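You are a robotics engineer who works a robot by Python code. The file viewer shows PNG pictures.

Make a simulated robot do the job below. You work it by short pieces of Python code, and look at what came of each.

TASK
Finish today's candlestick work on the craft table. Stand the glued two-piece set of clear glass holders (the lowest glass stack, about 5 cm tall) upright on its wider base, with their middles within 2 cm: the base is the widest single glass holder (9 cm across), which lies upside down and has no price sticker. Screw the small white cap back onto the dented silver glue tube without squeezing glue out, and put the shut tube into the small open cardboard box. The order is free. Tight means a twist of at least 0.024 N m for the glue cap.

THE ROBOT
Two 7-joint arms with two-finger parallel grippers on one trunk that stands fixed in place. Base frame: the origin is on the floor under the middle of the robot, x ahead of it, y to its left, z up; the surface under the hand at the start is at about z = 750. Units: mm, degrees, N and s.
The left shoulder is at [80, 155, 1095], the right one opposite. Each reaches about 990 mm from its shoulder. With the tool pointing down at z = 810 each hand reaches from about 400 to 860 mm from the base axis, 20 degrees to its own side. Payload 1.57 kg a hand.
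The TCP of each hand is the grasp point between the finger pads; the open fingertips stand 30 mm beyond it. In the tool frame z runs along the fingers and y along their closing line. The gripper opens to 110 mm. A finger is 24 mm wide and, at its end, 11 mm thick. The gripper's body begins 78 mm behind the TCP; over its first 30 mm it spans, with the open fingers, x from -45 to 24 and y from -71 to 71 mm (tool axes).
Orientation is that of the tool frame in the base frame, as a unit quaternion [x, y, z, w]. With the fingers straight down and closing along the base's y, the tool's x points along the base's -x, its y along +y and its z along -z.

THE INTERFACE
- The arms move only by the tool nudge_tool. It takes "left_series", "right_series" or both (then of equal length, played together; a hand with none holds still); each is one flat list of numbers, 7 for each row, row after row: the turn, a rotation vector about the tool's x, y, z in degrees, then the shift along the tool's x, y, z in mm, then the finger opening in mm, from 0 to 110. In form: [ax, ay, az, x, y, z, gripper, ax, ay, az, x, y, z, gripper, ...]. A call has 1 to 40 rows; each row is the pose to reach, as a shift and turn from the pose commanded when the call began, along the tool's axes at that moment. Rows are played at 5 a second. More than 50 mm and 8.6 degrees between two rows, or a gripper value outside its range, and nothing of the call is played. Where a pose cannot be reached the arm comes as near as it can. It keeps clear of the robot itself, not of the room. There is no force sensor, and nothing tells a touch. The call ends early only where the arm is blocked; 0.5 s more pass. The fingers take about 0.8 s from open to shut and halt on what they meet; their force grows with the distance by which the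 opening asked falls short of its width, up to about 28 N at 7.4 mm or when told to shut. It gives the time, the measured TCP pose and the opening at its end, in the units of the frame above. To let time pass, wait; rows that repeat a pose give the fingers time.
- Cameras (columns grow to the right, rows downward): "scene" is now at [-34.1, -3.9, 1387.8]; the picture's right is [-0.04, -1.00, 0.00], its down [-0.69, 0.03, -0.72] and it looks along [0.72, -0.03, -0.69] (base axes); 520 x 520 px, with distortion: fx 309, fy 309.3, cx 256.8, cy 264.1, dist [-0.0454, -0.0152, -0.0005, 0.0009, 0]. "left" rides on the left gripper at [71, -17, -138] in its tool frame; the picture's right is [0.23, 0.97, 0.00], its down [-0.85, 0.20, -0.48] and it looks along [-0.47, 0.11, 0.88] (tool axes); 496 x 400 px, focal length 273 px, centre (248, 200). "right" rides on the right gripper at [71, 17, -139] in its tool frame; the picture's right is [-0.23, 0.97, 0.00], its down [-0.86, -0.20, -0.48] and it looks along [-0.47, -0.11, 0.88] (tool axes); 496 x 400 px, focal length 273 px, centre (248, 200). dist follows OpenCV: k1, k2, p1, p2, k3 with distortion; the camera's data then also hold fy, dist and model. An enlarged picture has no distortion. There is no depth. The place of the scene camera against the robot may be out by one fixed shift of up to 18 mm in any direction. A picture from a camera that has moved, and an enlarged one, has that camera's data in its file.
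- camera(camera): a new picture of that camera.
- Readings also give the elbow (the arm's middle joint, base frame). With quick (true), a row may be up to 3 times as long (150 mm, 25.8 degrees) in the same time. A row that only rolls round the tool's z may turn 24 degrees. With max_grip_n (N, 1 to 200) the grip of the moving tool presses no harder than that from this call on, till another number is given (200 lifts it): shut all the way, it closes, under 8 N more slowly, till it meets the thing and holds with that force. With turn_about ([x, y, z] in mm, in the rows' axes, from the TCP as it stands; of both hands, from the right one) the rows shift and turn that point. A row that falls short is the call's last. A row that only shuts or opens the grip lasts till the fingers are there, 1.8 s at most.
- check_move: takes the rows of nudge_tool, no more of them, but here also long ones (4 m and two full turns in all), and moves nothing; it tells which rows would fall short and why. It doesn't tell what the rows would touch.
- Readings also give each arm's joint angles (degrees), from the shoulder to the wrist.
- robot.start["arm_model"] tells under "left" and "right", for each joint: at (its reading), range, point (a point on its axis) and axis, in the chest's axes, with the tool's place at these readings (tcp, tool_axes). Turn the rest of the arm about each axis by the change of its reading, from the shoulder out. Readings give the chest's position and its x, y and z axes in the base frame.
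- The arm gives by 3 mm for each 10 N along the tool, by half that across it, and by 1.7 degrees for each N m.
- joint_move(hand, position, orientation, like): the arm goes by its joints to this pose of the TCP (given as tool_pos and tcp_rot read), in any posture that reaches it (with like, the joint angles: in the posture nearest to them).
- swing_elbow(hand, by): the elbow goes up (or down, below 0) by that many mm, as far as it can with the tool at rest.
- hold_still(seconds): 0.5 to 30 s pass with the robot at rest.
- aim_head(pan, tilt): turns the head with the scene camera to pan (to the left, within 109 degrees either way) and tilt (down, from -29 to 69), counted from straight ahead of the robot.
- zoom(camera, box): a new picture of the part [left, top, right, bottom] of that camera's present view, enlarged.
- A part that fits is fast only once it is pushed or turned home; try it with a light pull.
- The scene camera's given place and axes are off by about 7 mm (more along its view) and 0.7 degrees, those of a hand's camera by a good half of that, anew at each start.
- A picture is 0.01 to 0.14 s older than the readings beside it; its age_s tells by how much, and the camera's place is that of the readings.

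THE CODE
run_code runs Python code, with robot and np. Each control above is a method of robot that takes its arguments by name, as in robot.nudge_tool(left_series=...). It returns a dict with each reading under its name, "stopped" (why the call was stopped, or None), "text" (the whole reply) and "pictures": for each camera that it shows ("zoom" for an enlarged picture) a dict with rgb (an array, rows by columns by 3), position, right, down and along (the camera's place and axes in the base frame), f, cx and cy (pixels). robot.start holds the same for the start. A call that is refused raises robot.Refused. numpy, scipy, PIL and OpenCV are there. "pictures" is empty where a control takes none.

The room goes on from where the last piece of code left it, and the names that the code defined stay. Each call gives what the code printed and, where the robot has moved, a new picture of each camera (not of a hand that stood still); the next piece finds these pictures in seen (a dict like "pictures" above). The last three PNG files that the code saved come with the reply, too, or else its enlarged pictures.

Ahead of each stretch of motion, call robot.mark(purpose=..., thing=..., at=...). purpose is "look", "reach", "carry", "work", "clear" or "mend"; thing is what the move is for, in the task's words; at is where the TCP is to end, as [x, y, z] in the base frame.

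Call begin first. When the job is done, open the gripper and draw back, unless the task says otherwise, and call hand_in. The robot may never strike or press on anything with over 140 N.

Request:
begin()

```text
The code runs in /workdir/runs/start0.
time_s: 0.0
left_tool_pos: [568.9, 295.1, 1143.3]
left_tcp_rot: [0.0, 1.0, 0.0, -0.001]
left_finger_gap: 110.0
left_joint angles: [9.8, 16.3, -1.3, 88.9, -9.0, 73.2, -8.5]
left_elbow: [225.5, 235.0, 1453.4]
right_tool_pos: [653.1, -250.1, 1075.3]
right_tcp_rot: [0.0, 1.0, 0.0, 0.0]
right_finger_gap: 109.9
right_joint angles: [4.4, 30.3, -2.1, 79.6, -8.6, 69.2, -3.2]
right_elbow: [312.0, -224.1, 1407.6]
chest position: [83.8, 0.0, 1094.4]
chest axes: [[1.0, -0.0002, -0.0034], [0.0002, 1.0, -0.0001], [0.0034, 0.0001, 1.0]]
head pan, tilt: [-2.3, 43.7]
at 0 s; pictures: scene, right, left
```

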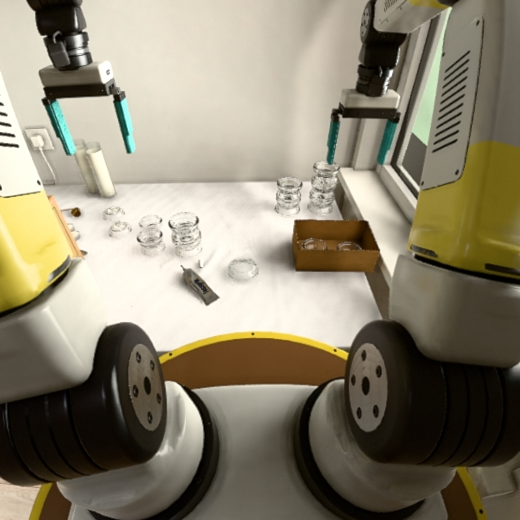

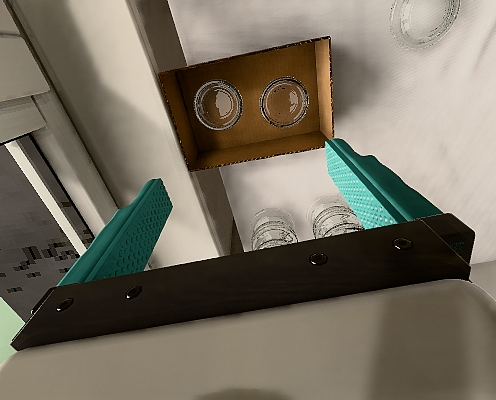

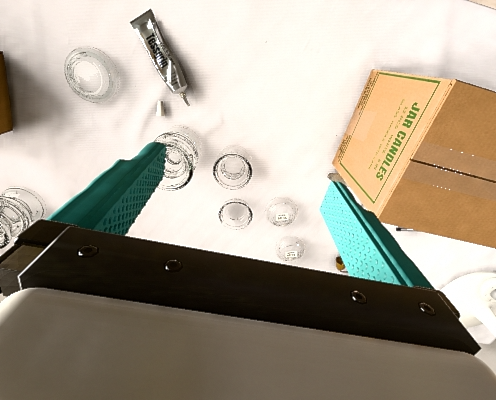

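```python
print(robot.start.keys())
for k,v in robot.start['pictures'].items():
    print(k,{a:b for a,b in v.items() if a!='rgb'})
print(robot.start['arm_model'])
from PIL import Image
def save(p,name): Image.fromarray(p['rgb']).save(name)
Z={}
def zoom(cam,box,name=None):
    r=robot.zoom(camera=cam,box=box); p=r['pictures']['zoom']
    if name: Z[name]=p; save(p,name+'.png')
    return p
p=zoom('scene',[95,190,275,320],'s1'); print(p['rgb'].shape,{a:b for a,b in p.items() if a!='rgb'})
p=zoom('left',[50,0,210,140],'l1');print(p['rgb'].shape)
p=zoom('left',[140,120,320,270],'l2')
```

```text
dict_keys(['stopped', 'text', 'time_s', 'left_tool_pos', 'left_tcp_rot', 'left_finger_gap', 'left_joint angles', 'left_elbow', 'right_tool_pos', 'right_tcp_rot', 'right_finger_gap', 'right_joint angles', 'right_elbow', 'chest position', 'chest axes', 'head pan, tilt', 'pictures', 'arm_model'])
scene {'position': array([ -34.1,   -3.9, 1387.8]), 'right': array([-4.000e-02, -9.992e-01,  2.000e-04]), 'down': array([-0.6931,  0.0276, -0.7203]), 'along': array([ 0.7197, -0.029 , -0.6937]), 'f': 309.0, 'cx': 256.8, 'cy': 264.1, 'fy': 309.3, 'dist': array([-0.0454, -0.0152, -0.0005,  0.0009,  0.    ]), 'model': 'radial', 'age_s': 0.03}
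right {'position': array([ 581.4, -233.2, 1213.6]), 'right': array([ 0.2267,  0.974 , -0.0012]), 'down': array([ 0.8558, -0.1985,  0.4778]), 'along': array([ 0.4651, -0.1094, -0.8785]), 'f': 273.1, 'cx': 248.0, 'cy': 200.0, 'age_s': 0.031}
left {'position': array([ 496.7,  278.2, 1280.9]), 'right': array([-2.276e-01,  9.737e-01, -4.000e-04]), 'down': array([0.8555, 0.2002, 0.4776]), 'along': array([ 0.4651,  0.1083, -0.8786]), 'f': 273.1, 'cx': 248.0, 'cy': 200.0, 'age_s': 0.044}
{'left': {'at': [9.77, 16.26, -1.26, 88.89, -9.01, 73.16, -8.5], 'range': [[-129.0, 129.0], [-84.0, 118.0], [-147.0, 147.0], [2.0, 147.0], [-164.0, 164.0], [-115.0, 115.0], [-172.0, 172.0]], 'point': [[-3.2, 131.0, -147.7], [-3.7, 154.9, 0.4], [28.4, 178.4, 111.1], [139.6, 238.5, 357.8], [255.0, 261.9, 362.7], [479.2, 295.3, 295.4], [479.6, 295.4, 225.4]], 'axis': [[-0.0033, 0.1592, 0.9872], [-0.1691, 0.9729, -0.1575], [-0.2728, -0.1998, -0.9411], [-0.19, 0.9701, -0.1508], [-0.9482, -0.1415, 0.2843], [-0.1478, 0.989, -0.0007], [-0.0057, -0.0001, 1.0]], 'slides': [False, False, False, False, False, False, False], 'tcp': [480.6, 295.4, 52.4], 'tool_axes': [[-1.0, 0.0001, -0.0057], [0.0001, 1.0, 0.0001], [0.0057, 0.0001, -1.0]]}, 'right': {'at': [4.38, 30.28, -2.13, 79.6, -8.58, 69.2, -3.2], 'range': [[-129.0, 129.0], [-84.0, 118.0], [-147.0, 147.0], [2.0, 147.0], [-164.0, 164.0], [-115.0, 115.0], [-172.0, 172.0]], 'point': [[-3.2, -131.2, -147.7], [-3.7, -155.1, 0.4], [55.1, -175.8, 100.2], [225.5, -224.8, 313.3], [342.6, -237.2, 310.1], [563.8, -249.6, 227.4], [564.2, -249.6, 157.4]], 'axis': [[0.0033, 0.1594, -0.9872], [0.0759, 0.9843, 0.1592], [0.5, -0.1757, 0.848], [0.1078, 0.9842, 0.1403], [0.9354, -0.0527, -0.3496], [0.0564, 0.9984, 0.0005], [0.0059, 0.0002, -1.0]], 'slides': [False, False,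 False, False, False, False, False], 'tcp': [565.2, -249.6, -15.6], 'tool_axes': [[-1.0, 0.0006, -0.0059], [0.0006, 1.0, 0.0002], [0.0059, 0.0002, -1.0]]}}
(520, 520, 3) {'position': array([ -34.1,   -3.9, 1387.8]), 'right': array([-4.000e-02, -9.992e-01,  2.000e-04]), 'down': array([-0.6931,  0.0276, -0.7203]), 'along': array([ 0.7197, -0.029 , -0.6937]), 'f': 877.3, 'cx': 468.1, 'cy': 286.1, 'age_s': 0.03}
(400, 496, 3)
at 0 s; pictures: s1.png, l1.png, l2.png
```

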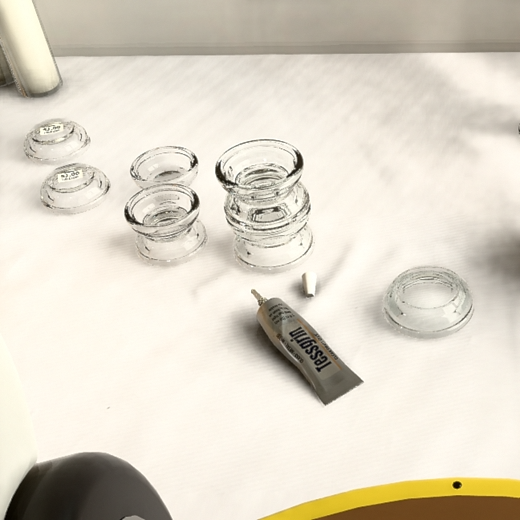

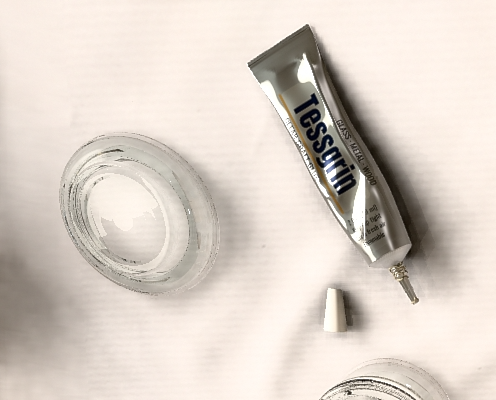

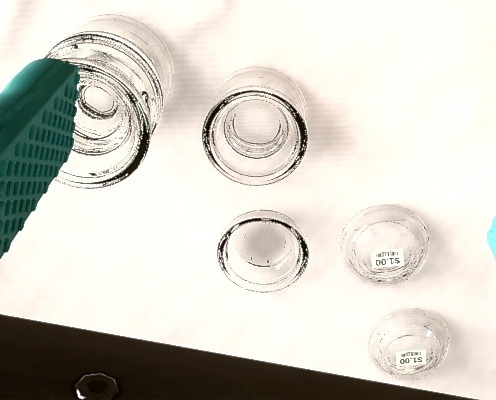

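```python
p=zoom('scene',[170,240,256,326],'s2')
p=zoom('scene',[125,190,211,276],'s3')
p=zoom('left',[120,55,202,121],'l3')
```

```text
at 0 s; pictures: s2.png, s3.png, l3.png
```

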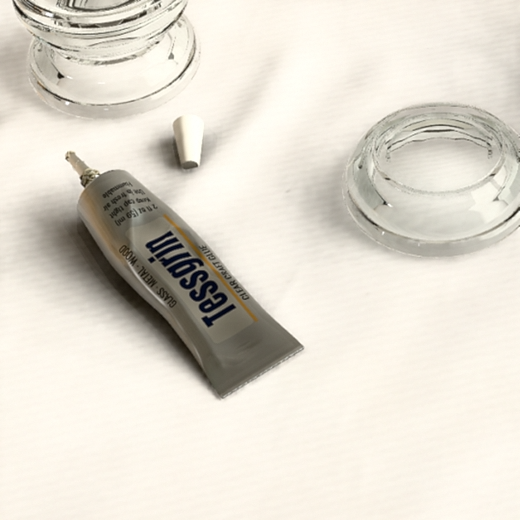

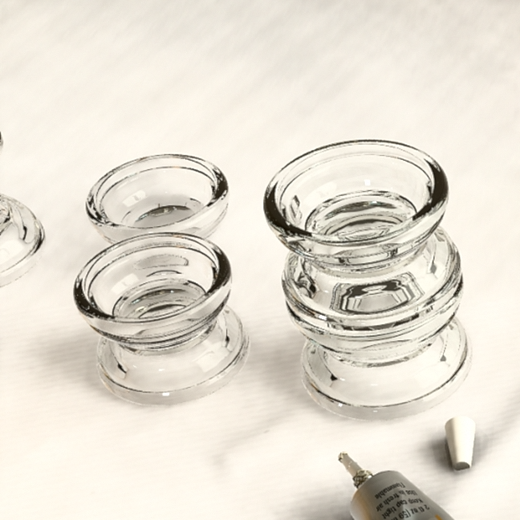

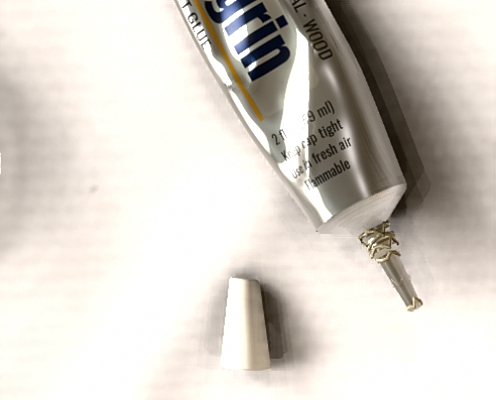

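```python
p=zoom('scene',[260,145,400,285],'s4')
p=zoom('right',[150,20,350,180],'r1')
p=zoom('scene',[0,120,150,270],'s5')
```

```text
at 0 s; pictures: s4.png, r1.png, s5.png
```

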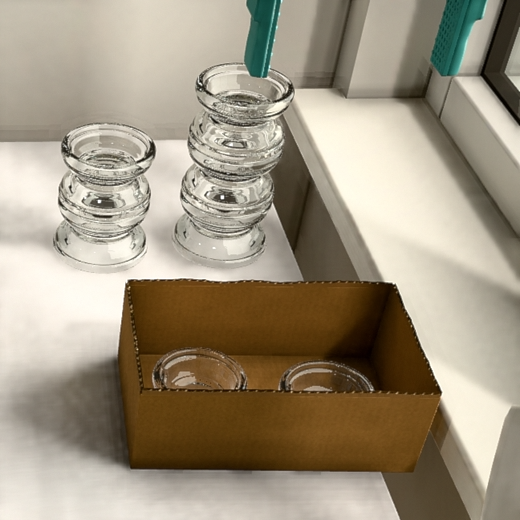

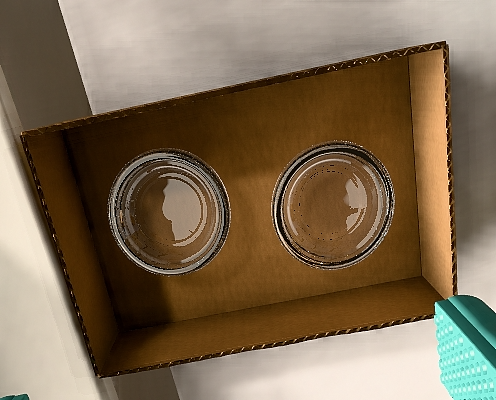

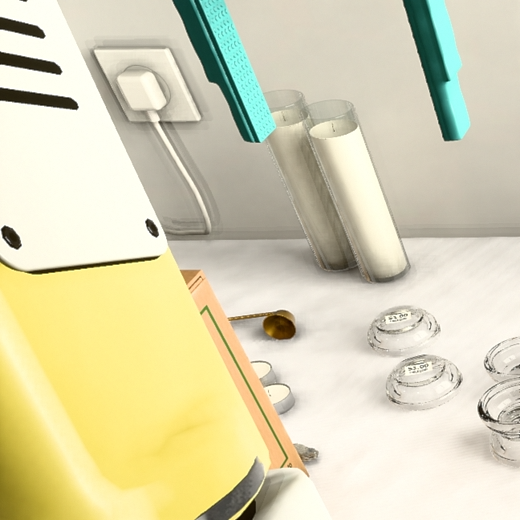

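```python
from scipy.spatial.transform import Rotation as R
import cv2
np.set_printoptions(precision=1,suppress=True)
def ray(p,uv):
    u,v=uv
    if 'dist' in p and p.get('dist') is not None:
        K=np.array([[p['f'],0,p['cx']],[0,p.get('fy',p['f']),p['cy']],[0,0,1]])
        x,y=cv2.undistortPoints(np.array([[[u,v]]],float),K,np.array(p['dist']))[0,0]
    else:
        x=(u-p['cx'])/p['f']; y=(v-p['cy'])/p.get('fy',p['f'])
    d=np.array(p['along'])+x*np.array(p['right'])+y*np.array(p['down'])
    return np.array(p['position'],float),d/np.linalg.norm(d)
def onz(p,uv,z):
    o,d=ray(p,uv); return o+d*(z-o[2])/d[2]
def tri(*obs):
    A=np.zeros((3,3));b=np.zeros(3);rs=[]
    for p,uv in obs:
        o,d=ray(p,uv);M=np.eye(3)-np.outer(d,d);A+=M;b+=M@o;rs.append((o,M))
    X=np.linalg.solve(A,b)
    return X,np.array([np.linalg.norm(M@(X-o)) for o,M in rs])
def proj(p,X):
    d=np.array(X,float)-p['position']; z=d@p['along']
    return np.array([p['cx']+p['f']*(d@p['right'])/z,p['cy']+p.get('fy',p['f'])*(d@p['down'])/z])
print('nozzle tip',tri((Z['s2'],(69,154)),(Z['l3'],(416,308))))
print('neck',tri((Z['s2'],(91,178)),(Z['l3'],(378,238))))
print('tail corner1',tri((Z['s2'],(220,398)),(Z['l1'],(309,25))))
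print('tail corner2',tri((Z['s2'],(304,348)),(Z['l1'],(248,64))))
print('cap narrow',tri((Z['s2'],(190,164)),(Z['l3'],(244,279))))
print('cap wide',tri((Z['s2'],(188,122)),(Z['l3'],(245,366))))
print('base top',tri((Z['s2'],(440,152)),(Z['l1'],(133,213))))
print('2set top',tri((Z['s3'],(152,277)),(Z['l2'],(255,137))))
print('single',tri((Z['s3'],(157,193)),(Z['l2'],(263,254))))
print('box c near left',tri((Z['s4'],(141,390)),(Z['r1'],(446,42))))
print('box c near right',tri((Z['s4'],(441,392)),(Z['r1'],(21,133))))
print('box c far right',tri((Z['s4'],(396,283)),(Z['r1'],(98,376))))
print('box c far left',tri((Z['s4'],(127,280)),(Z['r1'],(458,312))))
```

```text
nozzle tip (array([606.1, 190.8, 770.6]), array([3.8, 3.8]))
neck (array([588.9, 177.8, 771.2]), array([3.6, 3.6]))
tail corner1 (array([474.5, 110.4, 748.1]), array([2.7, 2.7]))
tail corner2 (array([501.7,  76. , 746.7]), array([3.6, 3.6]))
cap narrow (array([613.2, 136. , 754.4]), array([4., 4.]))
cap wide (array([638.2, 139. , 758.6]), array([4.4, 4.4]))
base top (array([595.6,  16.4, 771.2]), array([7.5, 7.5]))
2set top (array([695.1, 290.9, 812. ]), array([4.4, 4.4]))
single (array([804.9, 318.1, 784. ]), array([4.9, 4.9]))
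box c near left (array([ 586.7, -139.1,  840.2]), array([2.7, 2.7]))
box c near right (array([ 576.9, -355.3,  837.3]), array([7.1, 7.1]))
box c far right (array([ 710.4, -360.7,  839.5]), array([8.1, 8.1]))
box c far left (array([ 717.9, -145.2,  845. ]), array([2.9, 2.9]))
at 0 s; pictures: none, as the robot has not moved
```

```python
S0=robot.start['pictures']
p=zoom('scene',[35,85,145,165],'s6')
p=zoom('left',[110,120,192,186],'l4')
p=zoom('left',[300,160,382,226],'l5')
for nm in ['l3']:
    print(onz(Z['l3'],(244,279),755),onz(Z['l3'],(245,366),757),onz(Z['l3'],(416,308),765),onz(Z['l3'],(378,238),765))
print(onz(Z['l1'],(309,25),751),onz(Z['l1'],(248,64),751))
```

```text
[610.8 139.8 755. ] [636.1 142.6 757. ] [605.3 193.2 765. ] [588.1 179.8 765. ]
[473.4 113.7 751. ] [499.9  81.  751. ]
at 0 s; pictures: s6.png, l4.png, l5.png
```

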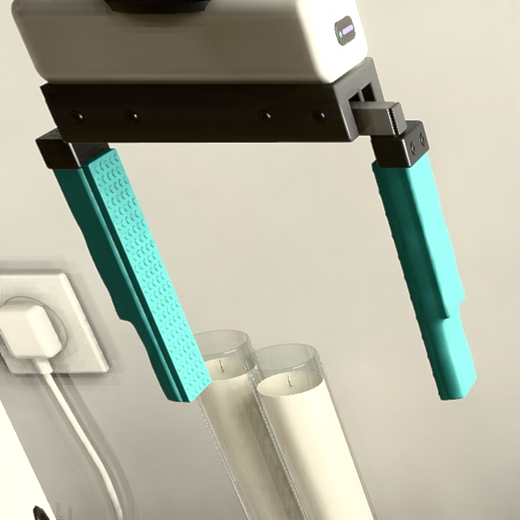

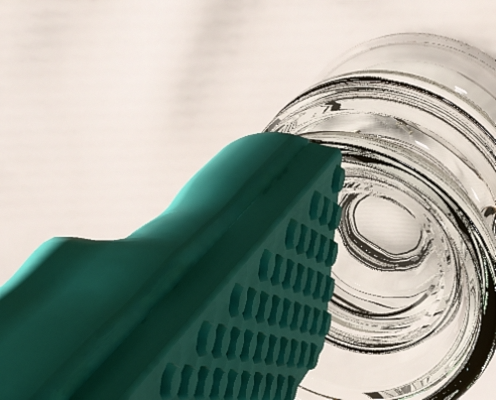

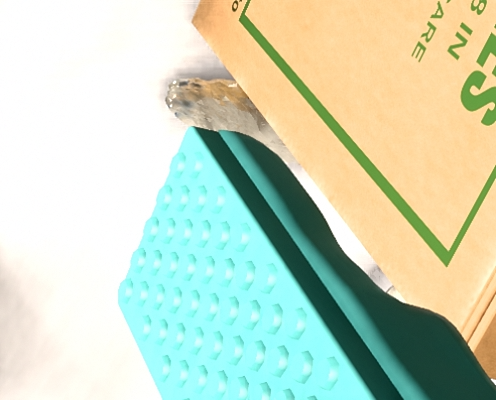

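```python
from PIL import ImageDraw
ST=dict(robot.start)
def pose(h,st=None):
    st=st or ST
    return np.array(st[h+'_tool_pos'],float),R.from_quat(st[h+'_tcp_rot'])
def finger_lines(P,Rm,gap):
    L=[]
    for s in (-1,1):
        y0=s*gap/2;y1=s*(gap/2+11)
        c=[(-12,y0,30),(12,y0,30),(12,y1,30),(-12,y1,30)]
        for i in range(4):
            L.append((c[i],c[(i+1)%4])); L.append((c[i],(c[i][0],c[i][1],-30)))
    return [(P+Rm.apply(a),P+Rm.apply(b)) for a,b in L]
def overlay(p,lines=(),pts=(),scale=2,col=(255,0,0)):
    im=Image.fromarray(p['rgb']); im=im.resize((im.width*scale,im.height*scale),Image.BICUBIC); d=ImageDraw.Draw(im)
    for a,b in lines:
        d.line([tuple((proj(p,a)+.5)*scale),tuple((proj(p,b)+.5)*scale)],fill=col)
    for q in pts:
        u,v=(proj(p,q)+.5)*scale; d.ellipse([u-2,v-2,u+2,v+2],outline=(0,0,255))
    return im
P,Rm=pose('left')
overlay(Z['s6'],finger_lines(P,Rm,110)).save('o1.png')
a=overlay(Z['l4'],finger_lines(P,Rm,110),scale=1);b=overlay(Z['l5'],finger_lines(P,Rm,110),scale=1)
im=Image.new('RGB',(992,400));im.paste(a,(0,0));im.paste(b,(496,0));im.save('o2.png')
p=robot.zoom(camera='scene',box=[315,85,405,175])['pictures']['zoom'];Z['s7']=p
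P,Rm=pose('right')
overlay(Z['s7'],finger_lines(P,Rm,110)).save('o3.png')
```

```text
at 0 s; pictures: o1.png, o2.png, o3.png
```

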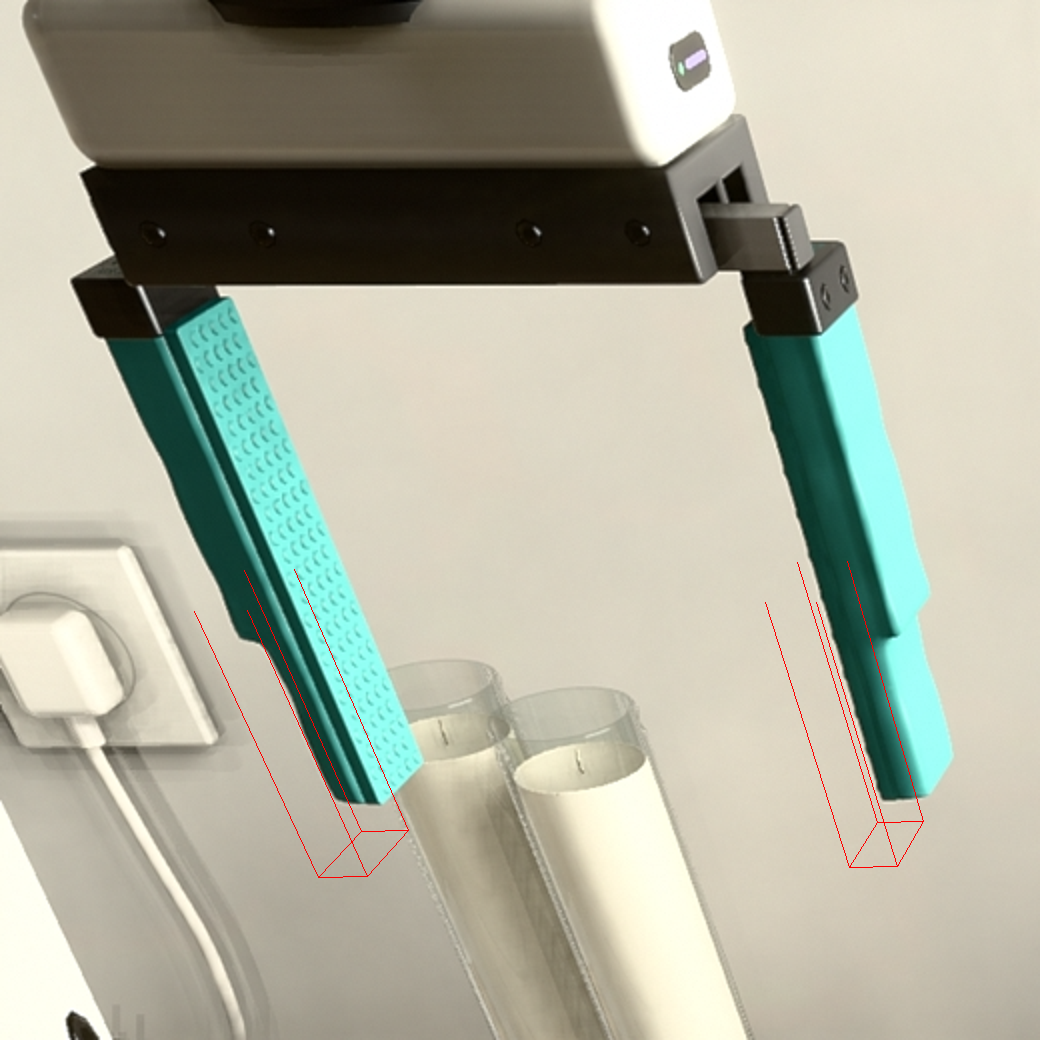

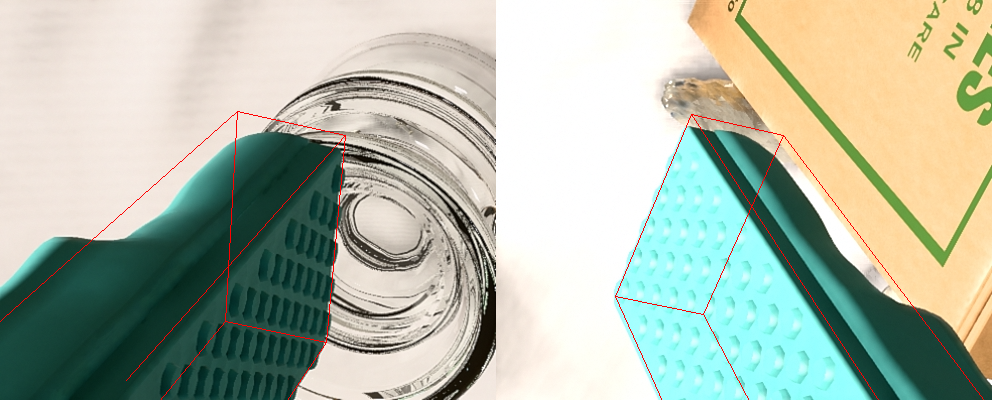

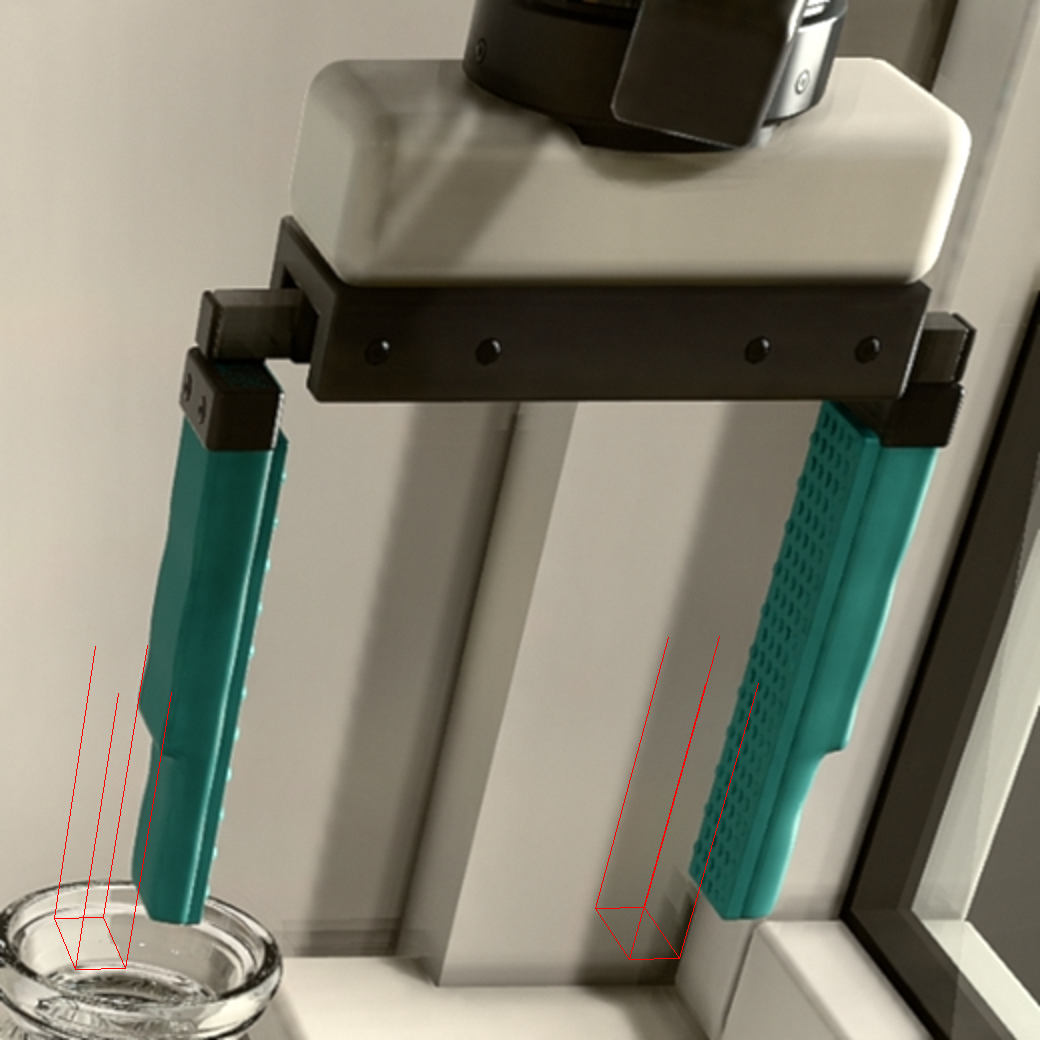

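```python
from scipy.optimize import least_squares
# each picture gets tagged with camera and tool pose
def tag(p,cam,st=None):
    st=st or ST
    p['cam']=cam
    if cam!='scene': p['tool']=pose(cam,st)
    return p
for k,p in Z.items(): tag(p,{'s':'scene','l':'left','r':'right'}[k[0]])
CAL={'scene':np.zeros(6),'left':np.zeros(6),'right':np.zeros(6)}
def cor(p,cal=None):
    c=(cal or CAL)[p['cam']]
    q=dict(p)
    B=np.array([p['right'],p['down'],p['along']],float).T
    U,_,Vt=np.linalg.svd(B);B=U@Vt
    q['position']=np.array(p['position'],float)+B@c[:3]
    B2=B@R.from_rotvec(np.radians(c[3:])).as_matrix()
    q['right'],q['down'],q['along']=B2.T
    return q
def zoom(cam,box,name=None,sv=True):
    r=robot.zoom(camera=cam,box=[int(round(b)) for b in box]); p=r['pictures']['zoom']; tag(p,cam)
    if name:
        Z[name]=p
        if sv: save(p,name+'.png')
    return p
def tp(h,x,st=None):
    P,Rm=pose(h,st); return P+Rm.apply(x)
FIX=[ # picture, uv, point, sigma mm
 ('s6',(191,401),tp('left',(12,55.5,29)),1),('s6',(211,381),tp('left',(-12,55.5,29)),1),('s6',(441,399),tp('left',(12,-55.5,29)),1),
 ('s7',(100,460.5),tp('right',(12,55.5,29)),1),('s7',(361.5,459),tp('right',(12,-55.5,29)),1),('s7',(344,437.5),tp('right',(-12,-55.5,29)),1),
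 ('l4',(341,150),tp('left',(12,-55.5,29)),1),('l5',(192,126),tp('left',(12,55.5,29)),1),('l5',(118,296),tp('left',(-12,55.5,29)),1)]
OBS={'tip':[('s2',(69,154)),('l3',(416,308))],
 'tail1':[('s2',(220,398)),('l1',(309,25))],'tail2':[('s2',(304,348)),('l1',(248,64))],
 'capn':[('s2',(190,164)),('l3',(244,279))],
 'set':[('s3',(152,277)),('l2',(255,137))],
 'b1':[('s4',(141,390)),('r1',(446,42))],'b2':[('s4',(441,392)),('r1',(21,133))],'b3':[('s4',(396,283)),('r1',(98,376))]}
def bundle(verbose=True):
    names=list(OBS)
    X0=[tri(*[(cor(Z[a]),uv) for a,uv in OBS[n]])[0] for n in names]
    x0=np.concatenate([CAL['scene'],CAL['left'],CAL['right']]+X0)
    def res(x):
        cal={'scene':x[:6],'left':x[6:12],'right':x[12:18]}
        C={k:cor(Z[k],cal) for k in set([f[0] for f in FIX]+[a for n in names for a,_ in OBS[n]])}
        r=[x[:3]/12,x[3:6]/0.5,x[6:9]/2.5,x[9:12]/0.3,x[12:15]/2.5,x[15:18]/0.3]
        for a,uv,X,s in FIX:
            p=C[a]; r.append((proj(p,X)-uv)*((X-p['position'])@p['along'])/p['f']/s)
        for i,n in enumerate(names):
            X=x[18+3*i:21+3*i]
            for a,uv in OBS[n]:
                p=C[a]; r.append((proj(p,X)-uv)/max(1.5,0.3*p['f']/((X-p['position'])@p['along'])))
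        return np.concatenate(r)
    s=least_squares(res,x0,loss='soft_l1')
    x=s.x
    CAL.update({'scene':x[:6],'left':x[6:12],'right':x[12:18]})
    cov=np.linalg.inv(s.jac.T@s.jac); sd=np.sqrt(np.diag(cov))
    PT={n:x[18+3*i:21+3*i] for i,n in enumerate(names)}
    if verbose:
        with np.printoptions(precision=2):
            print(CAL); print('cost',s.cost,'maxres',np.abs(s.fun).max())
        for i,n in enumerate(names): print(n,PT[n],sd[18+3*i:21+3*i])
    return PT
PT=bundle()
zoom('right',[130,160,212,226],'r2',False);zoom('right',[300,120,382,186],'r3',False)
P,Rm=pose('right')
a=overlay(Z['r2'],finger_lines(P,Rm,110),scale=1);b=overlay(Z['r3'],finger_lines(P,Rm,110),scale=1)
im=Image.new('RGB',(992,400));im.paste(a,(0,0));im.paste(b,(496,0));im.save('o2.png')
zoom('right',[380,0,480,70],'r4'); zoom('scene',[215,240,275,300],'s8')
```

```text
{'scene': array([-8.85,  7.12, 15.05,  0.09, -0.13, -0.71]), 'left': array([-0.35, -0.31, -1.45,  0.09,  0.24,  0.18]), 'right': array([ 1.46,  1.21, -1.01, -0.07,  0.05,  0.25])}
cost 6.54309773360782 maxres 1.4251974420839995
tip [603.  195.  765.2] [2.4 1.1 3.7]
tail1 [470.6 114.7 747.1] [2.2 1.  3.6]
tail2 [497.7  80.9 746.5] [2.4 1.  3.7]
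capn [609.2 140.7 751.4] [2.6 1.  4. ]
set [695.7 296.7 800.4] [3.4 1.8 4.5]
b1 [ 590.1 -130.6  828.8] [3.5 1.5 3.5]
b2 [ 580.1 -347.8  832.1] [3.5 2.7 3.7]
b3 [ 717.4 -354.7  830.1] [5.2 3.2 4.9]
at 0 s; pictures: o2.png, r4.png, s8.png
```

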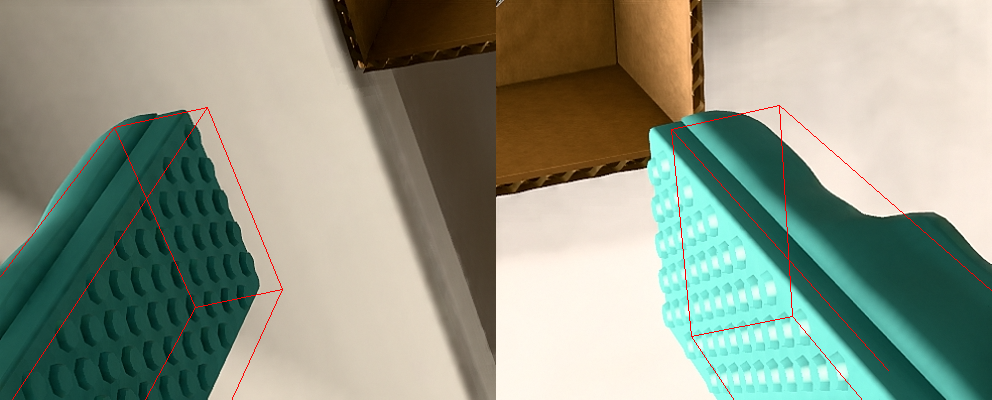

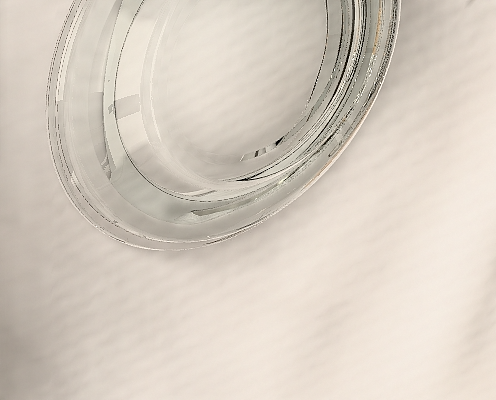

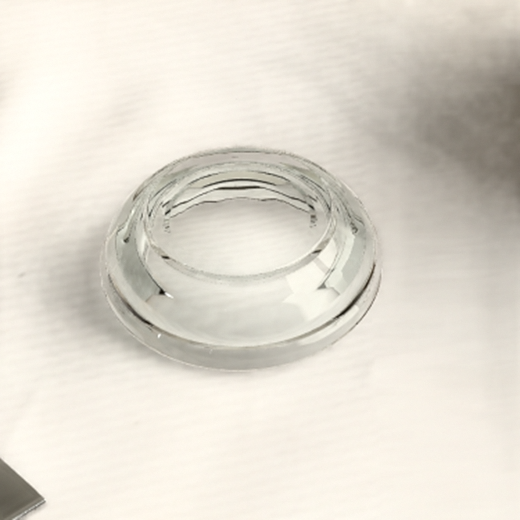

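```python
FIX+=[('r2',(186,110),tp('right',(12,-55.5,29)),1),('r2',(259,289),tp('right',(-12,-55.5,29)),1),('r3',(155,128),tp('right',(12,55.5,29)),1)]
PT=bundle()
def circ(c,r,n=(0,0,1),N=48):
    n=np.array(n,float);n/=np.linalg.norm(n);a=np.cross(n,[1,0,0] if abs(n[0])<.9 else [0,1,0]);a/=np.linalg.norm(a);b=np.cross(n,a)
    t=np.linspace(0,2*np.pi,N+1);q=[np.array(c)+r*(np.cos(x)*a+np.sin(x)*b) for x in t]
    return list(zip(q[:-1],q[1:]))
def fitc(p,uvs,z):
    Q=np.array([onz(cor(p),uv,z) for uv in uvs])[:,:2]
    A=np.c_[2*Q,np.ones(len(Q))];s=np.linalg.lstsq(A,(Q**2).sum(1),rcond=None)[0]
    return s[:2],np.sqrt(s[2]+s[0]**2+s[1]**2)
for z in (746,750,754):
    print('base rim',z,fitc(Z['s8'],[(100,272),(120,322),(170,358),(240,371),(310,356),(360,320),(382,268)],z),fitc(Z['l1'],[(60,190),(75,150),(115,132),(170,150),(210,195),(221,245),(200,285),(160,296),(110,280),(75,240)],z))
for z in (770,775,780):
    print('base top',z,fitc(Z['s8'],[(143,222),(165,260),(235,280),(305,262),(336,220),(305,178),(235,163),(170,183)],z))
for z in (795,800,805):
    print('set top',z,fitc(Z['s3'],[(74,290),(95,255),(160,233),(215,245),(232,275),(205,308),(140,322),(90,312)],z),fitc(Z['l2'],[(203,135),(220,100),(255,89),(292,103),(308,138),(290,172),(255,186),(218,170)],z))
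for z in (746,750):
    print('set bottom',z,fitc(Z['s3'],[(98,365),(120,395),(165,406),(215,392),(245,362),(249,340)],z))
    print('tall bottom',z,fitc(Z['s3'],[(302,370),(325,405),(380,420),(435,407),(468,372),(470,350)],z))
for z in (850,860,870):
    print('tall top',z,fitc(Z['s3'],[(264,205),(290,162),(360,140),(425,155),(449,190),(420,232),(350,250),(285,238)],z))
```

```text
{'scene': array([-8.51,  7.55, 15.23,  0.13, -0.16, -0.71]), 'left': array([-0.34, -0.31, -1.46,  0.09,  0.24,  0.18]), 'right': array([ 2.09,  0.48, -1.63, -0.03,  0.04,  0.19])}
cost 6.720044378680123 maxres 1.4210542355526226
tip [603.  195.  765.4] [2.4 1.1 3.6]
tail1 [470.7 114.6 747.3] [2.2 1.  3.5]
tail2 [497.7  80.9 746.7] [2.4 1.  3.7]
capn [609.2 140.7 751.6] [2.6 1.  3.8]
set [695.6 296.6 800.7] [3.3 1.8 4.2]
b1 [ 589.  -130.2  829.9] [1.6 1.2 2.3]
b2 [ 579.1 -347.   833.1] [1.5 1.6 2.4]
b3 [ 716.1 -353.7  831.2] [2.5 2.1 3.5]
base rim 746 (array([597.4,  21.5]), np.float64(46.37207546911928)) (array([595.5,  18.4]), np.float64(47.56518044630036))
base rim 750 (array([593.4,  21.4]), np.float64(46.07567074664942)) (array([594.8,  20.4]), np.float64(47.21023888741892))
base rim 754 (array([589.4,  21.3]), np.float64(45.77926602417292)) (array([594. ,  22.3]), np.float64(46.85529732846846))
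base top 770 (array([594.8,  21.6]), np.float64(29.196788649935307))
base top 775 (array([589.6,  21.5]), np.float64(28.95420740256127))
base top 780 (array([584.5,  21.3]), np.float64(28.711626155205025))
set top 795 (array([702.8, 298.5]), np.float64(37.510740344482436)) (array([699.1, 297.2]), np.float64(37.54175131170512))
set top 800 (array([696.5, 296. ]), np.float64(37.18557452054591)) (array([697.1, 297. ]), np.float64(37.15633924549444))
set top 805 (array([690.2, 293.4]), np.float64(36.86040869659042)) (array([695. , 296.8]), np.float64(36.77092717928775))
set bottom 746 (array([698.8, 298.2]), np.float64(37.850284708783434))
tall bottom 746 (array([690.6, 187.4]), np.float64(42.79179529938706))
set bottom 750 (array([694.2, 296.4]), np.float64(37.608350246689554))
tall bottom 750 (array([686. , 186.3]), np.float64(42.518275296624694))
tall top 850 (array([695.3, 188. ]), np.float64(44.375084122687504))
tall top 860 (array([681.4, 184.5]), np.float64(43.52465114159196))
tall top 870 (array([667.6, 180.9]), np.float64(42.67421816050106))
at 0 s; pictures: none, as the robot has not moved
```

```python
from scipy.spatial.transform import Slerp, RotationSpline
from scipy.interpolate import CubicSpline, PchipInterpolator
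AM=robot.start['arm_model']; CH=np.array(robot.start['chest position']); CA=np.array(robot.start['chest axes']).T
def fk(h,q,full=False):
    m=AM[h]; Rt=np.eye(3); t=np.zeros(3); pts=[];axs=[]
    for i in range(7):
        p=np.array(m['point'][i]);a=np.array(m['axis'][i]);a=a/np.linalg.norm(a)
        pts.append(CH+CA@(Rt@p+t));axs.append(CA@Rt@a)
        Ri=R.from_rotvec(a*np.radians(q[i]-m['at'][i])).as_matrix()
        t=t+Rt@(p-Ri@p);Rt=Rt@Ri
    P=CH+CA@(Rt@np.array(m['tcp'])+t);Rm=R.from_matrix(CA@Rt@np.array(m['tool_axes']).T)
    return (P,Rm,np.array(pts),np.array(axs)) if full else (P,Rm)
def ik(h,P,Rm,q0,it=60):
    q=np.array(q0,float);lo,hi=np.array(AM[h]['range']).T
    for _ in range(it):
        p,r,pts,axs=fk(h,q,True)
        e=np.r_[(P-p)/300,(Rm*r.inv()).as_rotvec()]
        if np.linalg.norm(e)<1e-5:break
        J=np.r_[np.cross(axs,p-pts).T/300,axs.T]
        dq=J.T@np.linalg.solve(J@J.T+1e-4*np.eye(6),e)
        q=np.clip(q+np.degrees(dq)*min(1,0.2/np.abs(dq).max()),lo,hi)
    return q,np.linalg.norm(e)
def frame(z,x):
    z=np.array(z,float);z/=np.linalg.norm(z);x=np.array(x,float);x-=z*(x@z);x/=np.linalg.norm(x)
    return R.from_matrix(np.c_[x,np.cross(z,x),z])
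def Rz(a): return R.from_euler('z',a,degrees=True)
def Ry(a): return R.from_euler('y',a,degrees=True)
DOWN=R.from_quat([0,1,0,0])
def tool(yaw,tilt=0): return Rz(yaw)*Ry(-tilt)*DOWN   # tilt>0: fingers point forward along yaw
CMD={h:[*pose(h),110.0] for h in ('left','right')}
def path(h,wps,vmax=42,wmax=7.5,n=None,start=None,nmin=3):
    """smooth path through waypoints [(pos,rot,grip)], eased at both ends"""
    W=[tuple(start or CMD[h])]+list(wps)
    d=[max(np.linalg.norm(np.array(b[0])-a[0])/vmax,np.degrees((b[1]*a[1].inv()).magnitude())/wmax,0.05) for a,b in zip(W[:-1],W[1:])]
    s=np.r_[0,np.cumsum(d)]
    Pp=PchipInterpolator(s,np.array([w[0] for w in W],float))
    rs=R.concatenate([w[1] for w in W]); Rr=Slerp(s,rs)
    G=PchipInterpolator(s,[w[2] for w in W])
    N=n or max(nmin,int(np.ceil(s[-1]))+1)
    while True:
        k=np.arange(N)+.5; ramp=min(2.5,N/2); v=np.minimum(1,np.minimum(k,N-k)/ramp); u=np.minimum(np.cumsum(v)/v.sum()*s[-1],s[-1])
        out=[(Pp(x),Rr(x),float(np.clip(G(x),0,110))) for x in u]
        seq=[W[0]]+out
        mv=max(np.linalg.norm(b[0]-a[0]) for a,b in zip(seq[:-1],seq[1:]));mw=max(np.degrees((b[1]*a[1].inv()).magnitude()) for a,b in zip(seq[:-1],seq[1:]))
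        if n or (mv<=min(49,vmax*1.15) and mw<=wmax*1.12): return out
        N+=1
def rows(h,seq,start=None):
    P0,R0=(start or CMD[h])[:2];o=[]
    for P,Rm,g in seq: o+=list(np.degrees((R0.inv()*Rm).as_rotvec()))+list(R0.inv().apply(P-P0))+[g]
    return [float(x) for x in o]
def go(left=None,right=None,check=False,**kw):
    S={h:list(s) for h,s in (('left',left),('right',right)) if s}
    N=max(len(s) for s in S.values())
    for h in S: S[h]+= [S[h][-1]]*(N-len(S[h]))
    a={h+'_series':rows(h,S[h]) for h in S}
    if check: return robot.check_move(**a)['text']
    r=robot.nudge_tool(**a,**kw)
    ST.update(r)
    for h in S:
        CMD[h]=list(S[h][-1]); P,Rm=pose(h)
        print(h,'pos',P,'err',P-CMD[h][0],'rot err %.2f'%np.degrees((Rm*CMD[h][1].inv()).magnitude()),'gap',ST[h+'_finger_gap'],'q',ST[h+'_joint angles'])
    print('t',r['time_s'],'stopped',r['stopped'])
    if r['stopped']: print(r['text'])
    return r
def sim(h,seq,q=None,every=4):
    q=np.array(q if q is not None else ST[h+'_joint angles'])
    for i,(P,Rm,g) in enumerate(seq):
        q,e=ik(h,P,Rm,q)
        if i%every==every-1 or i==len(seq)-1 or e>1e-3: print(i,P,q,'elbow',fk(h,q,True)[2][3],'' if e<1e-3 else 'ERR %.3f'%e)
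    return q
print(fk('left',ST['left_joint angles'])[0],fk('right',ST['right_joint angles'])[0])
# rehearse
Rc=tool(6,15); Pc=np.array([622,142,752.])-30*Rc.apply([0,0,1])
c=np.array([np.cos(np.radians(6))*.996,np.sin(np.radians(6))*.996,.087]); ct=Rc.inv().apply(c);print(ct*100)
def seton(phi):
    r=Rz(phi-186)*Rz(6)*Ry(95)*Rz(-6)*Rc
    return r
print(seton(-90).as_matrix()*100, seton(-90).apply(ct)*100)
s1=path('left',[(Pc,Rc,30)]);q=sim('left',s1)
s2=path('left',[(Pc+[-20,0,120],Rc,30),(np.array([590,330,1050.]),seton(-90),30),(np.array([590,110,1030.]),seton(-90),30)],start=s1[-1]);q=sim('left',s2,q)
s3=path('left',[(np.array([590,90,1060.]),tool(150,0),30)],start=s2[-1]);q=sim('left',s3,q)
print('right')
s1=path('right',[(np.array([555,155,900.]),tool(38,0),30),(np.array([555,155,780.]),tool(38,0),30)]);q=sim('right',s1)
s2=path('right',[(np.array([555,155,860.]),tool(38,0),30),(np.array([580,70,930.]),tool(65,83),30)],start=s1[-1]);q=sim('right',s2,q)
```

```text
[ 564.3  295.7 1144.7] [ 648.9 -249.7 1076.7]
[-98.5  -0.   17.4]
[[   0.  -100.     0. ]
 [ -17.4   -0.   -98.5]
 [  98.5    0.   -17.4]] [   0.   -0. -100.]
3 [ 583.7  245.  1025.3] [  6.2  21.4  -1.1 103.3 -11.   49.8   1.1] elbow [ 258.1  230.7 1438.1] 
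7 [604.8 173.4 856.8] [ -4.1  38.   -7.3 112.8 -17.4  18.   18.7] elbow [ 351.6  185.9 1378.8] 
10 [614.3 141.2 781. ] [-11.2  49.  -13.  112.1 -17.2   5.4  25.5] elbow [ 396.4  138.  1329.2] 
3 [596.  141.2 885. ] [-12.7  34.2 -12.  116.9 -17.3  15.7  24.4] elbow [ 327.3  156.3 1401.7] 
7 [592.8 155.  944.7] [  4.5  29.8   2.3 106.9  -1.5  39.   16. ] elbow [ 308.1  222.3 1409. ] 
11 [591.4 199.6 988.9] [17.  32.9  5.1 93.2 12.7 63.4 13.8] elbow [ 315.5  271.3 1388.5] 
15 [ 590.6  256.4 1021.6] [26.7 39.8  4.4 79.1 23.4 85.6 19.5] elbow [ 332.3  320.8 1348.1] 
19 [ 590.1  306.3 1042.2] [ 34.8  47.9   4.   67.9  34.8 102.1  31.6] elbow [ 341.8  368.3 1298. ] 
23 [ 590.   329.8 1049.9] [ 40.8  52.6   4.4  67.3  48.  108.4  45.9] elbow [ 335.7  401.4 1265.6] 
27 [ 590.   238.6 1043.2] [35.9 47.1  6.  83.6 51.4 97.2 42.6] elbow [ 336.4  371.3 1301.6] 
31 [ 590.  110. 1030.] [27.9 44.2  9.7 97.7 57.6 82.8 38.3] elbow [ 348.8  328.4 1324.9] 
3 [ 590.   105.2 1037.2] [ 20.6  31.5   3.9 106.4  57.1  66.3  54.2] elbow [ 303.7  285.  1392.1] 
7 [ 590.    98.3 1047.6] [  0.7  20.6  -6.3 108.8  36.8  48.   97.1] elbow [ 253.8  217.3 1443. ] 
11 [ 590.    91.4 1057.9] [-24.2  24.  -20.6  98.9   4.7  56.2 149.2] elbow [ 261.4  143.8 1444.5] 
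13 [ 590.   90. 1060.] [-27.6  26.4 -22.8  95.7   0.9  60.8 156.5] elbow [ 269.7  126.9 1439.1] 
right
3 [ 621.9 -121.1 1066.8] [ -6.3  28.    1.1  88.7 -10.6  64.9   4.8] elbow [ 296.6 -182.9 1422.9] 
7 [ 586.1   26.7 1029.2] [-18.5  31.9   5.4  93.  -13.1  59.5  12.7] elbow [ 306.4 -126.5 1416.2] 
11 [563.  122.1 970. ] [-25.7  40.    8.   92.3 -16.   54.   14.3] elbow [ 331.3  -73.8 1387.3] 
15 [555.  155.  898.1] [-27.2  47.8   9.1  92.3 -19.8  47.2  10.1] elbow [ 358.4  -44.4 1350.9] 
19 [555. 155. 787.] [-27.7  58.9   6.2  91.9 -22.6  36.3  12.1] elbow [ 393.2  -15.5 1289.1] 
20 [555. 155. 780.] [-27.7  59.7   6.   91.7 -22.7  35.7  12.2] elbow [ 395.2  -13.7 1284.6] 
3 [555.2 154.2 873.2] [-25.1  46.9   9.3  99.9 -22.   32.9   9.3] elbow [ 360.2  -57.  1354.1] 
7 [560.8 135.3 911.1] [ -6.7  38.6  18.9 121.6 -29.   -7.3  -1.9] elbow [ 350.1 -156.6 1381.8] 
11 [572.8  94.5 928.3] [ 19.2  49.2  28.4 127.7 -56.5 -39.9  -9. ] elbow [ 387.6 -278.3 1308.3] 
14 [580.  70. 930.] [ 27.1  57.6  28.6 123.4 -73.3 -51.1  -8.6] elbow [ 399.4 -324.7 1251.6]
at 0 s; pictures: none, as the robot has not moved
```

```python
Rc=tool(6,15); zc=Rc.apply([0,0,1])
Ppre=Pc-60*zc
s=path('left',[(Pc-150*zc+[0,15,0],Rc,45),(Ppre,Rc,34)])
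print(len(s),go(left=s,check=True))
robot.mark(purpose='reach',thing='small white cap',at=[float(x) for x in Pc])
r=go(left=s)
```

```text
11 every row is in reach
left pos [598.7 140.4 839.2] err [-0.1  0.8  0.3] rot err 0.10 gap 34.0 q [-11.4, 39.6, -11.4, 117.2, -24.0, 10.0, 31.5]
t 3.1 stopped None
at 3 s; pictures: scene, left
```

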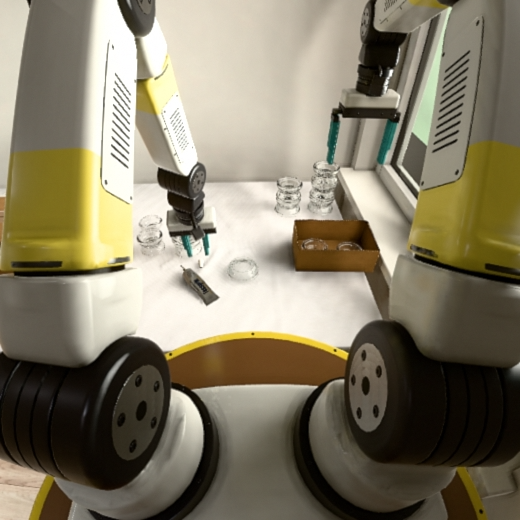

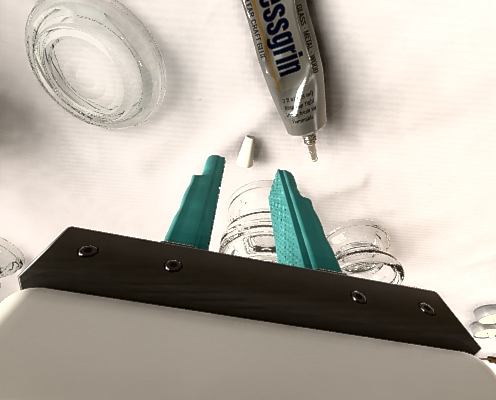

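```python
zoom('left',[205,120,287,186],'l6'); zoom('left',[260,100,342,166],'l7'); zoom('scene',[170,225,230,285],'s9')
```

```text
at 3 s; pictures: l6.png, l7.png, s9.png
```

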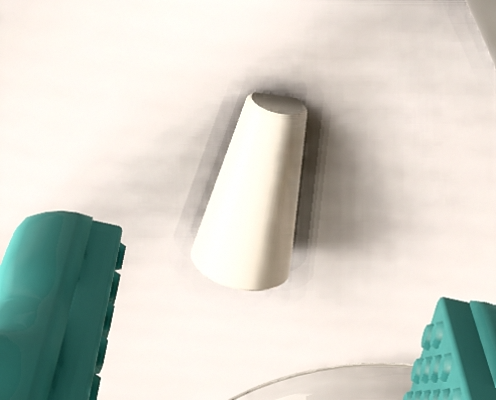

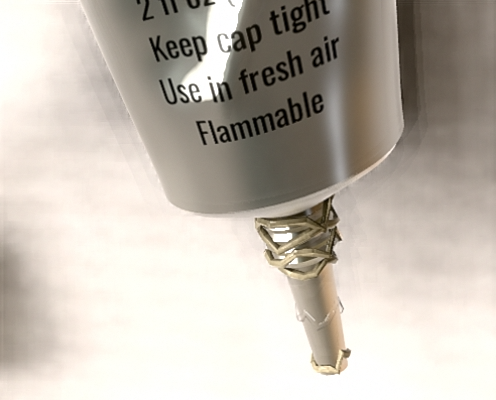

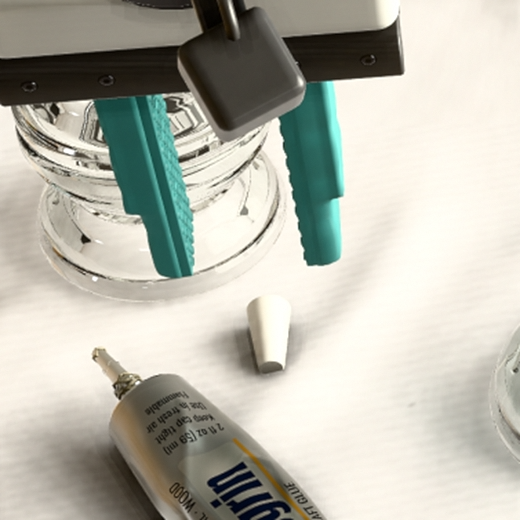

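```python
def crop(p,box,scale,grid=10,lines=(),pts=()):
    im=Image.fromarray(p['rgb']).crop(box); im=im.resize((int(im.width*scale),int(im.height*scale)),Image.BICUBIC); d=ImageDraw.Draw(im)
    f=lambda uv:((uv[0]+.5-box[0])*scale,(uv[1]+.5-box[1])*scale)
    if grid:
        for x in range(-(-box[0]//grid)*grid,box[2],grid):
            X=f((x,0))[0]; d.line([X,0,X,8],fill=(0,0,255)); 
            if x%(2*grid)==0:d.text((X-8,9),str(x),fill=(0,0,255))
        for y in range(-(-box[1]//grid)*grid,box[3],grid):
            Y=f((0,y))[1]; d.line([0,Y,8,Y],fill=(0,0,255)); 
            if y%(2*grid)==0:d.text((10,Y-5),str(y),fill=(0,0,255))
    if len(lines) or len(pts):
        q=cor(p)
        for a,b in lines: d.line([f(proj(q,a)),f(proj(q,b))],fill=(255,0,0))
        for a in pts:
            u,v=f(proj(q,a)); d.ellipse([u-2,v-2,u+2,v+2],outline=(0,160,0))
    return im
def side(ims,name):
    im=Image.new('RGB',(sum(i.width for i in ims),max(i.height for i in ims)),(255,255,255));x=0
    for i in ims: im.paste(i,(x,0));x+=i.width
    im.save(name)
side([crop(Z['l3'],(260,90,440,330),3),crop(Z['s9'],(80,330,230,480),4)],'o1.png')
side([crop(Z['l3'],(200,260,290,390),4),crop(Z['s9'],(230,280,310,390),5),crop(Z['l6'],(170,70,330,310),2.5)],'o2.png')
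```

```text
at 3 s; pictures: o1.png, o2.png
```

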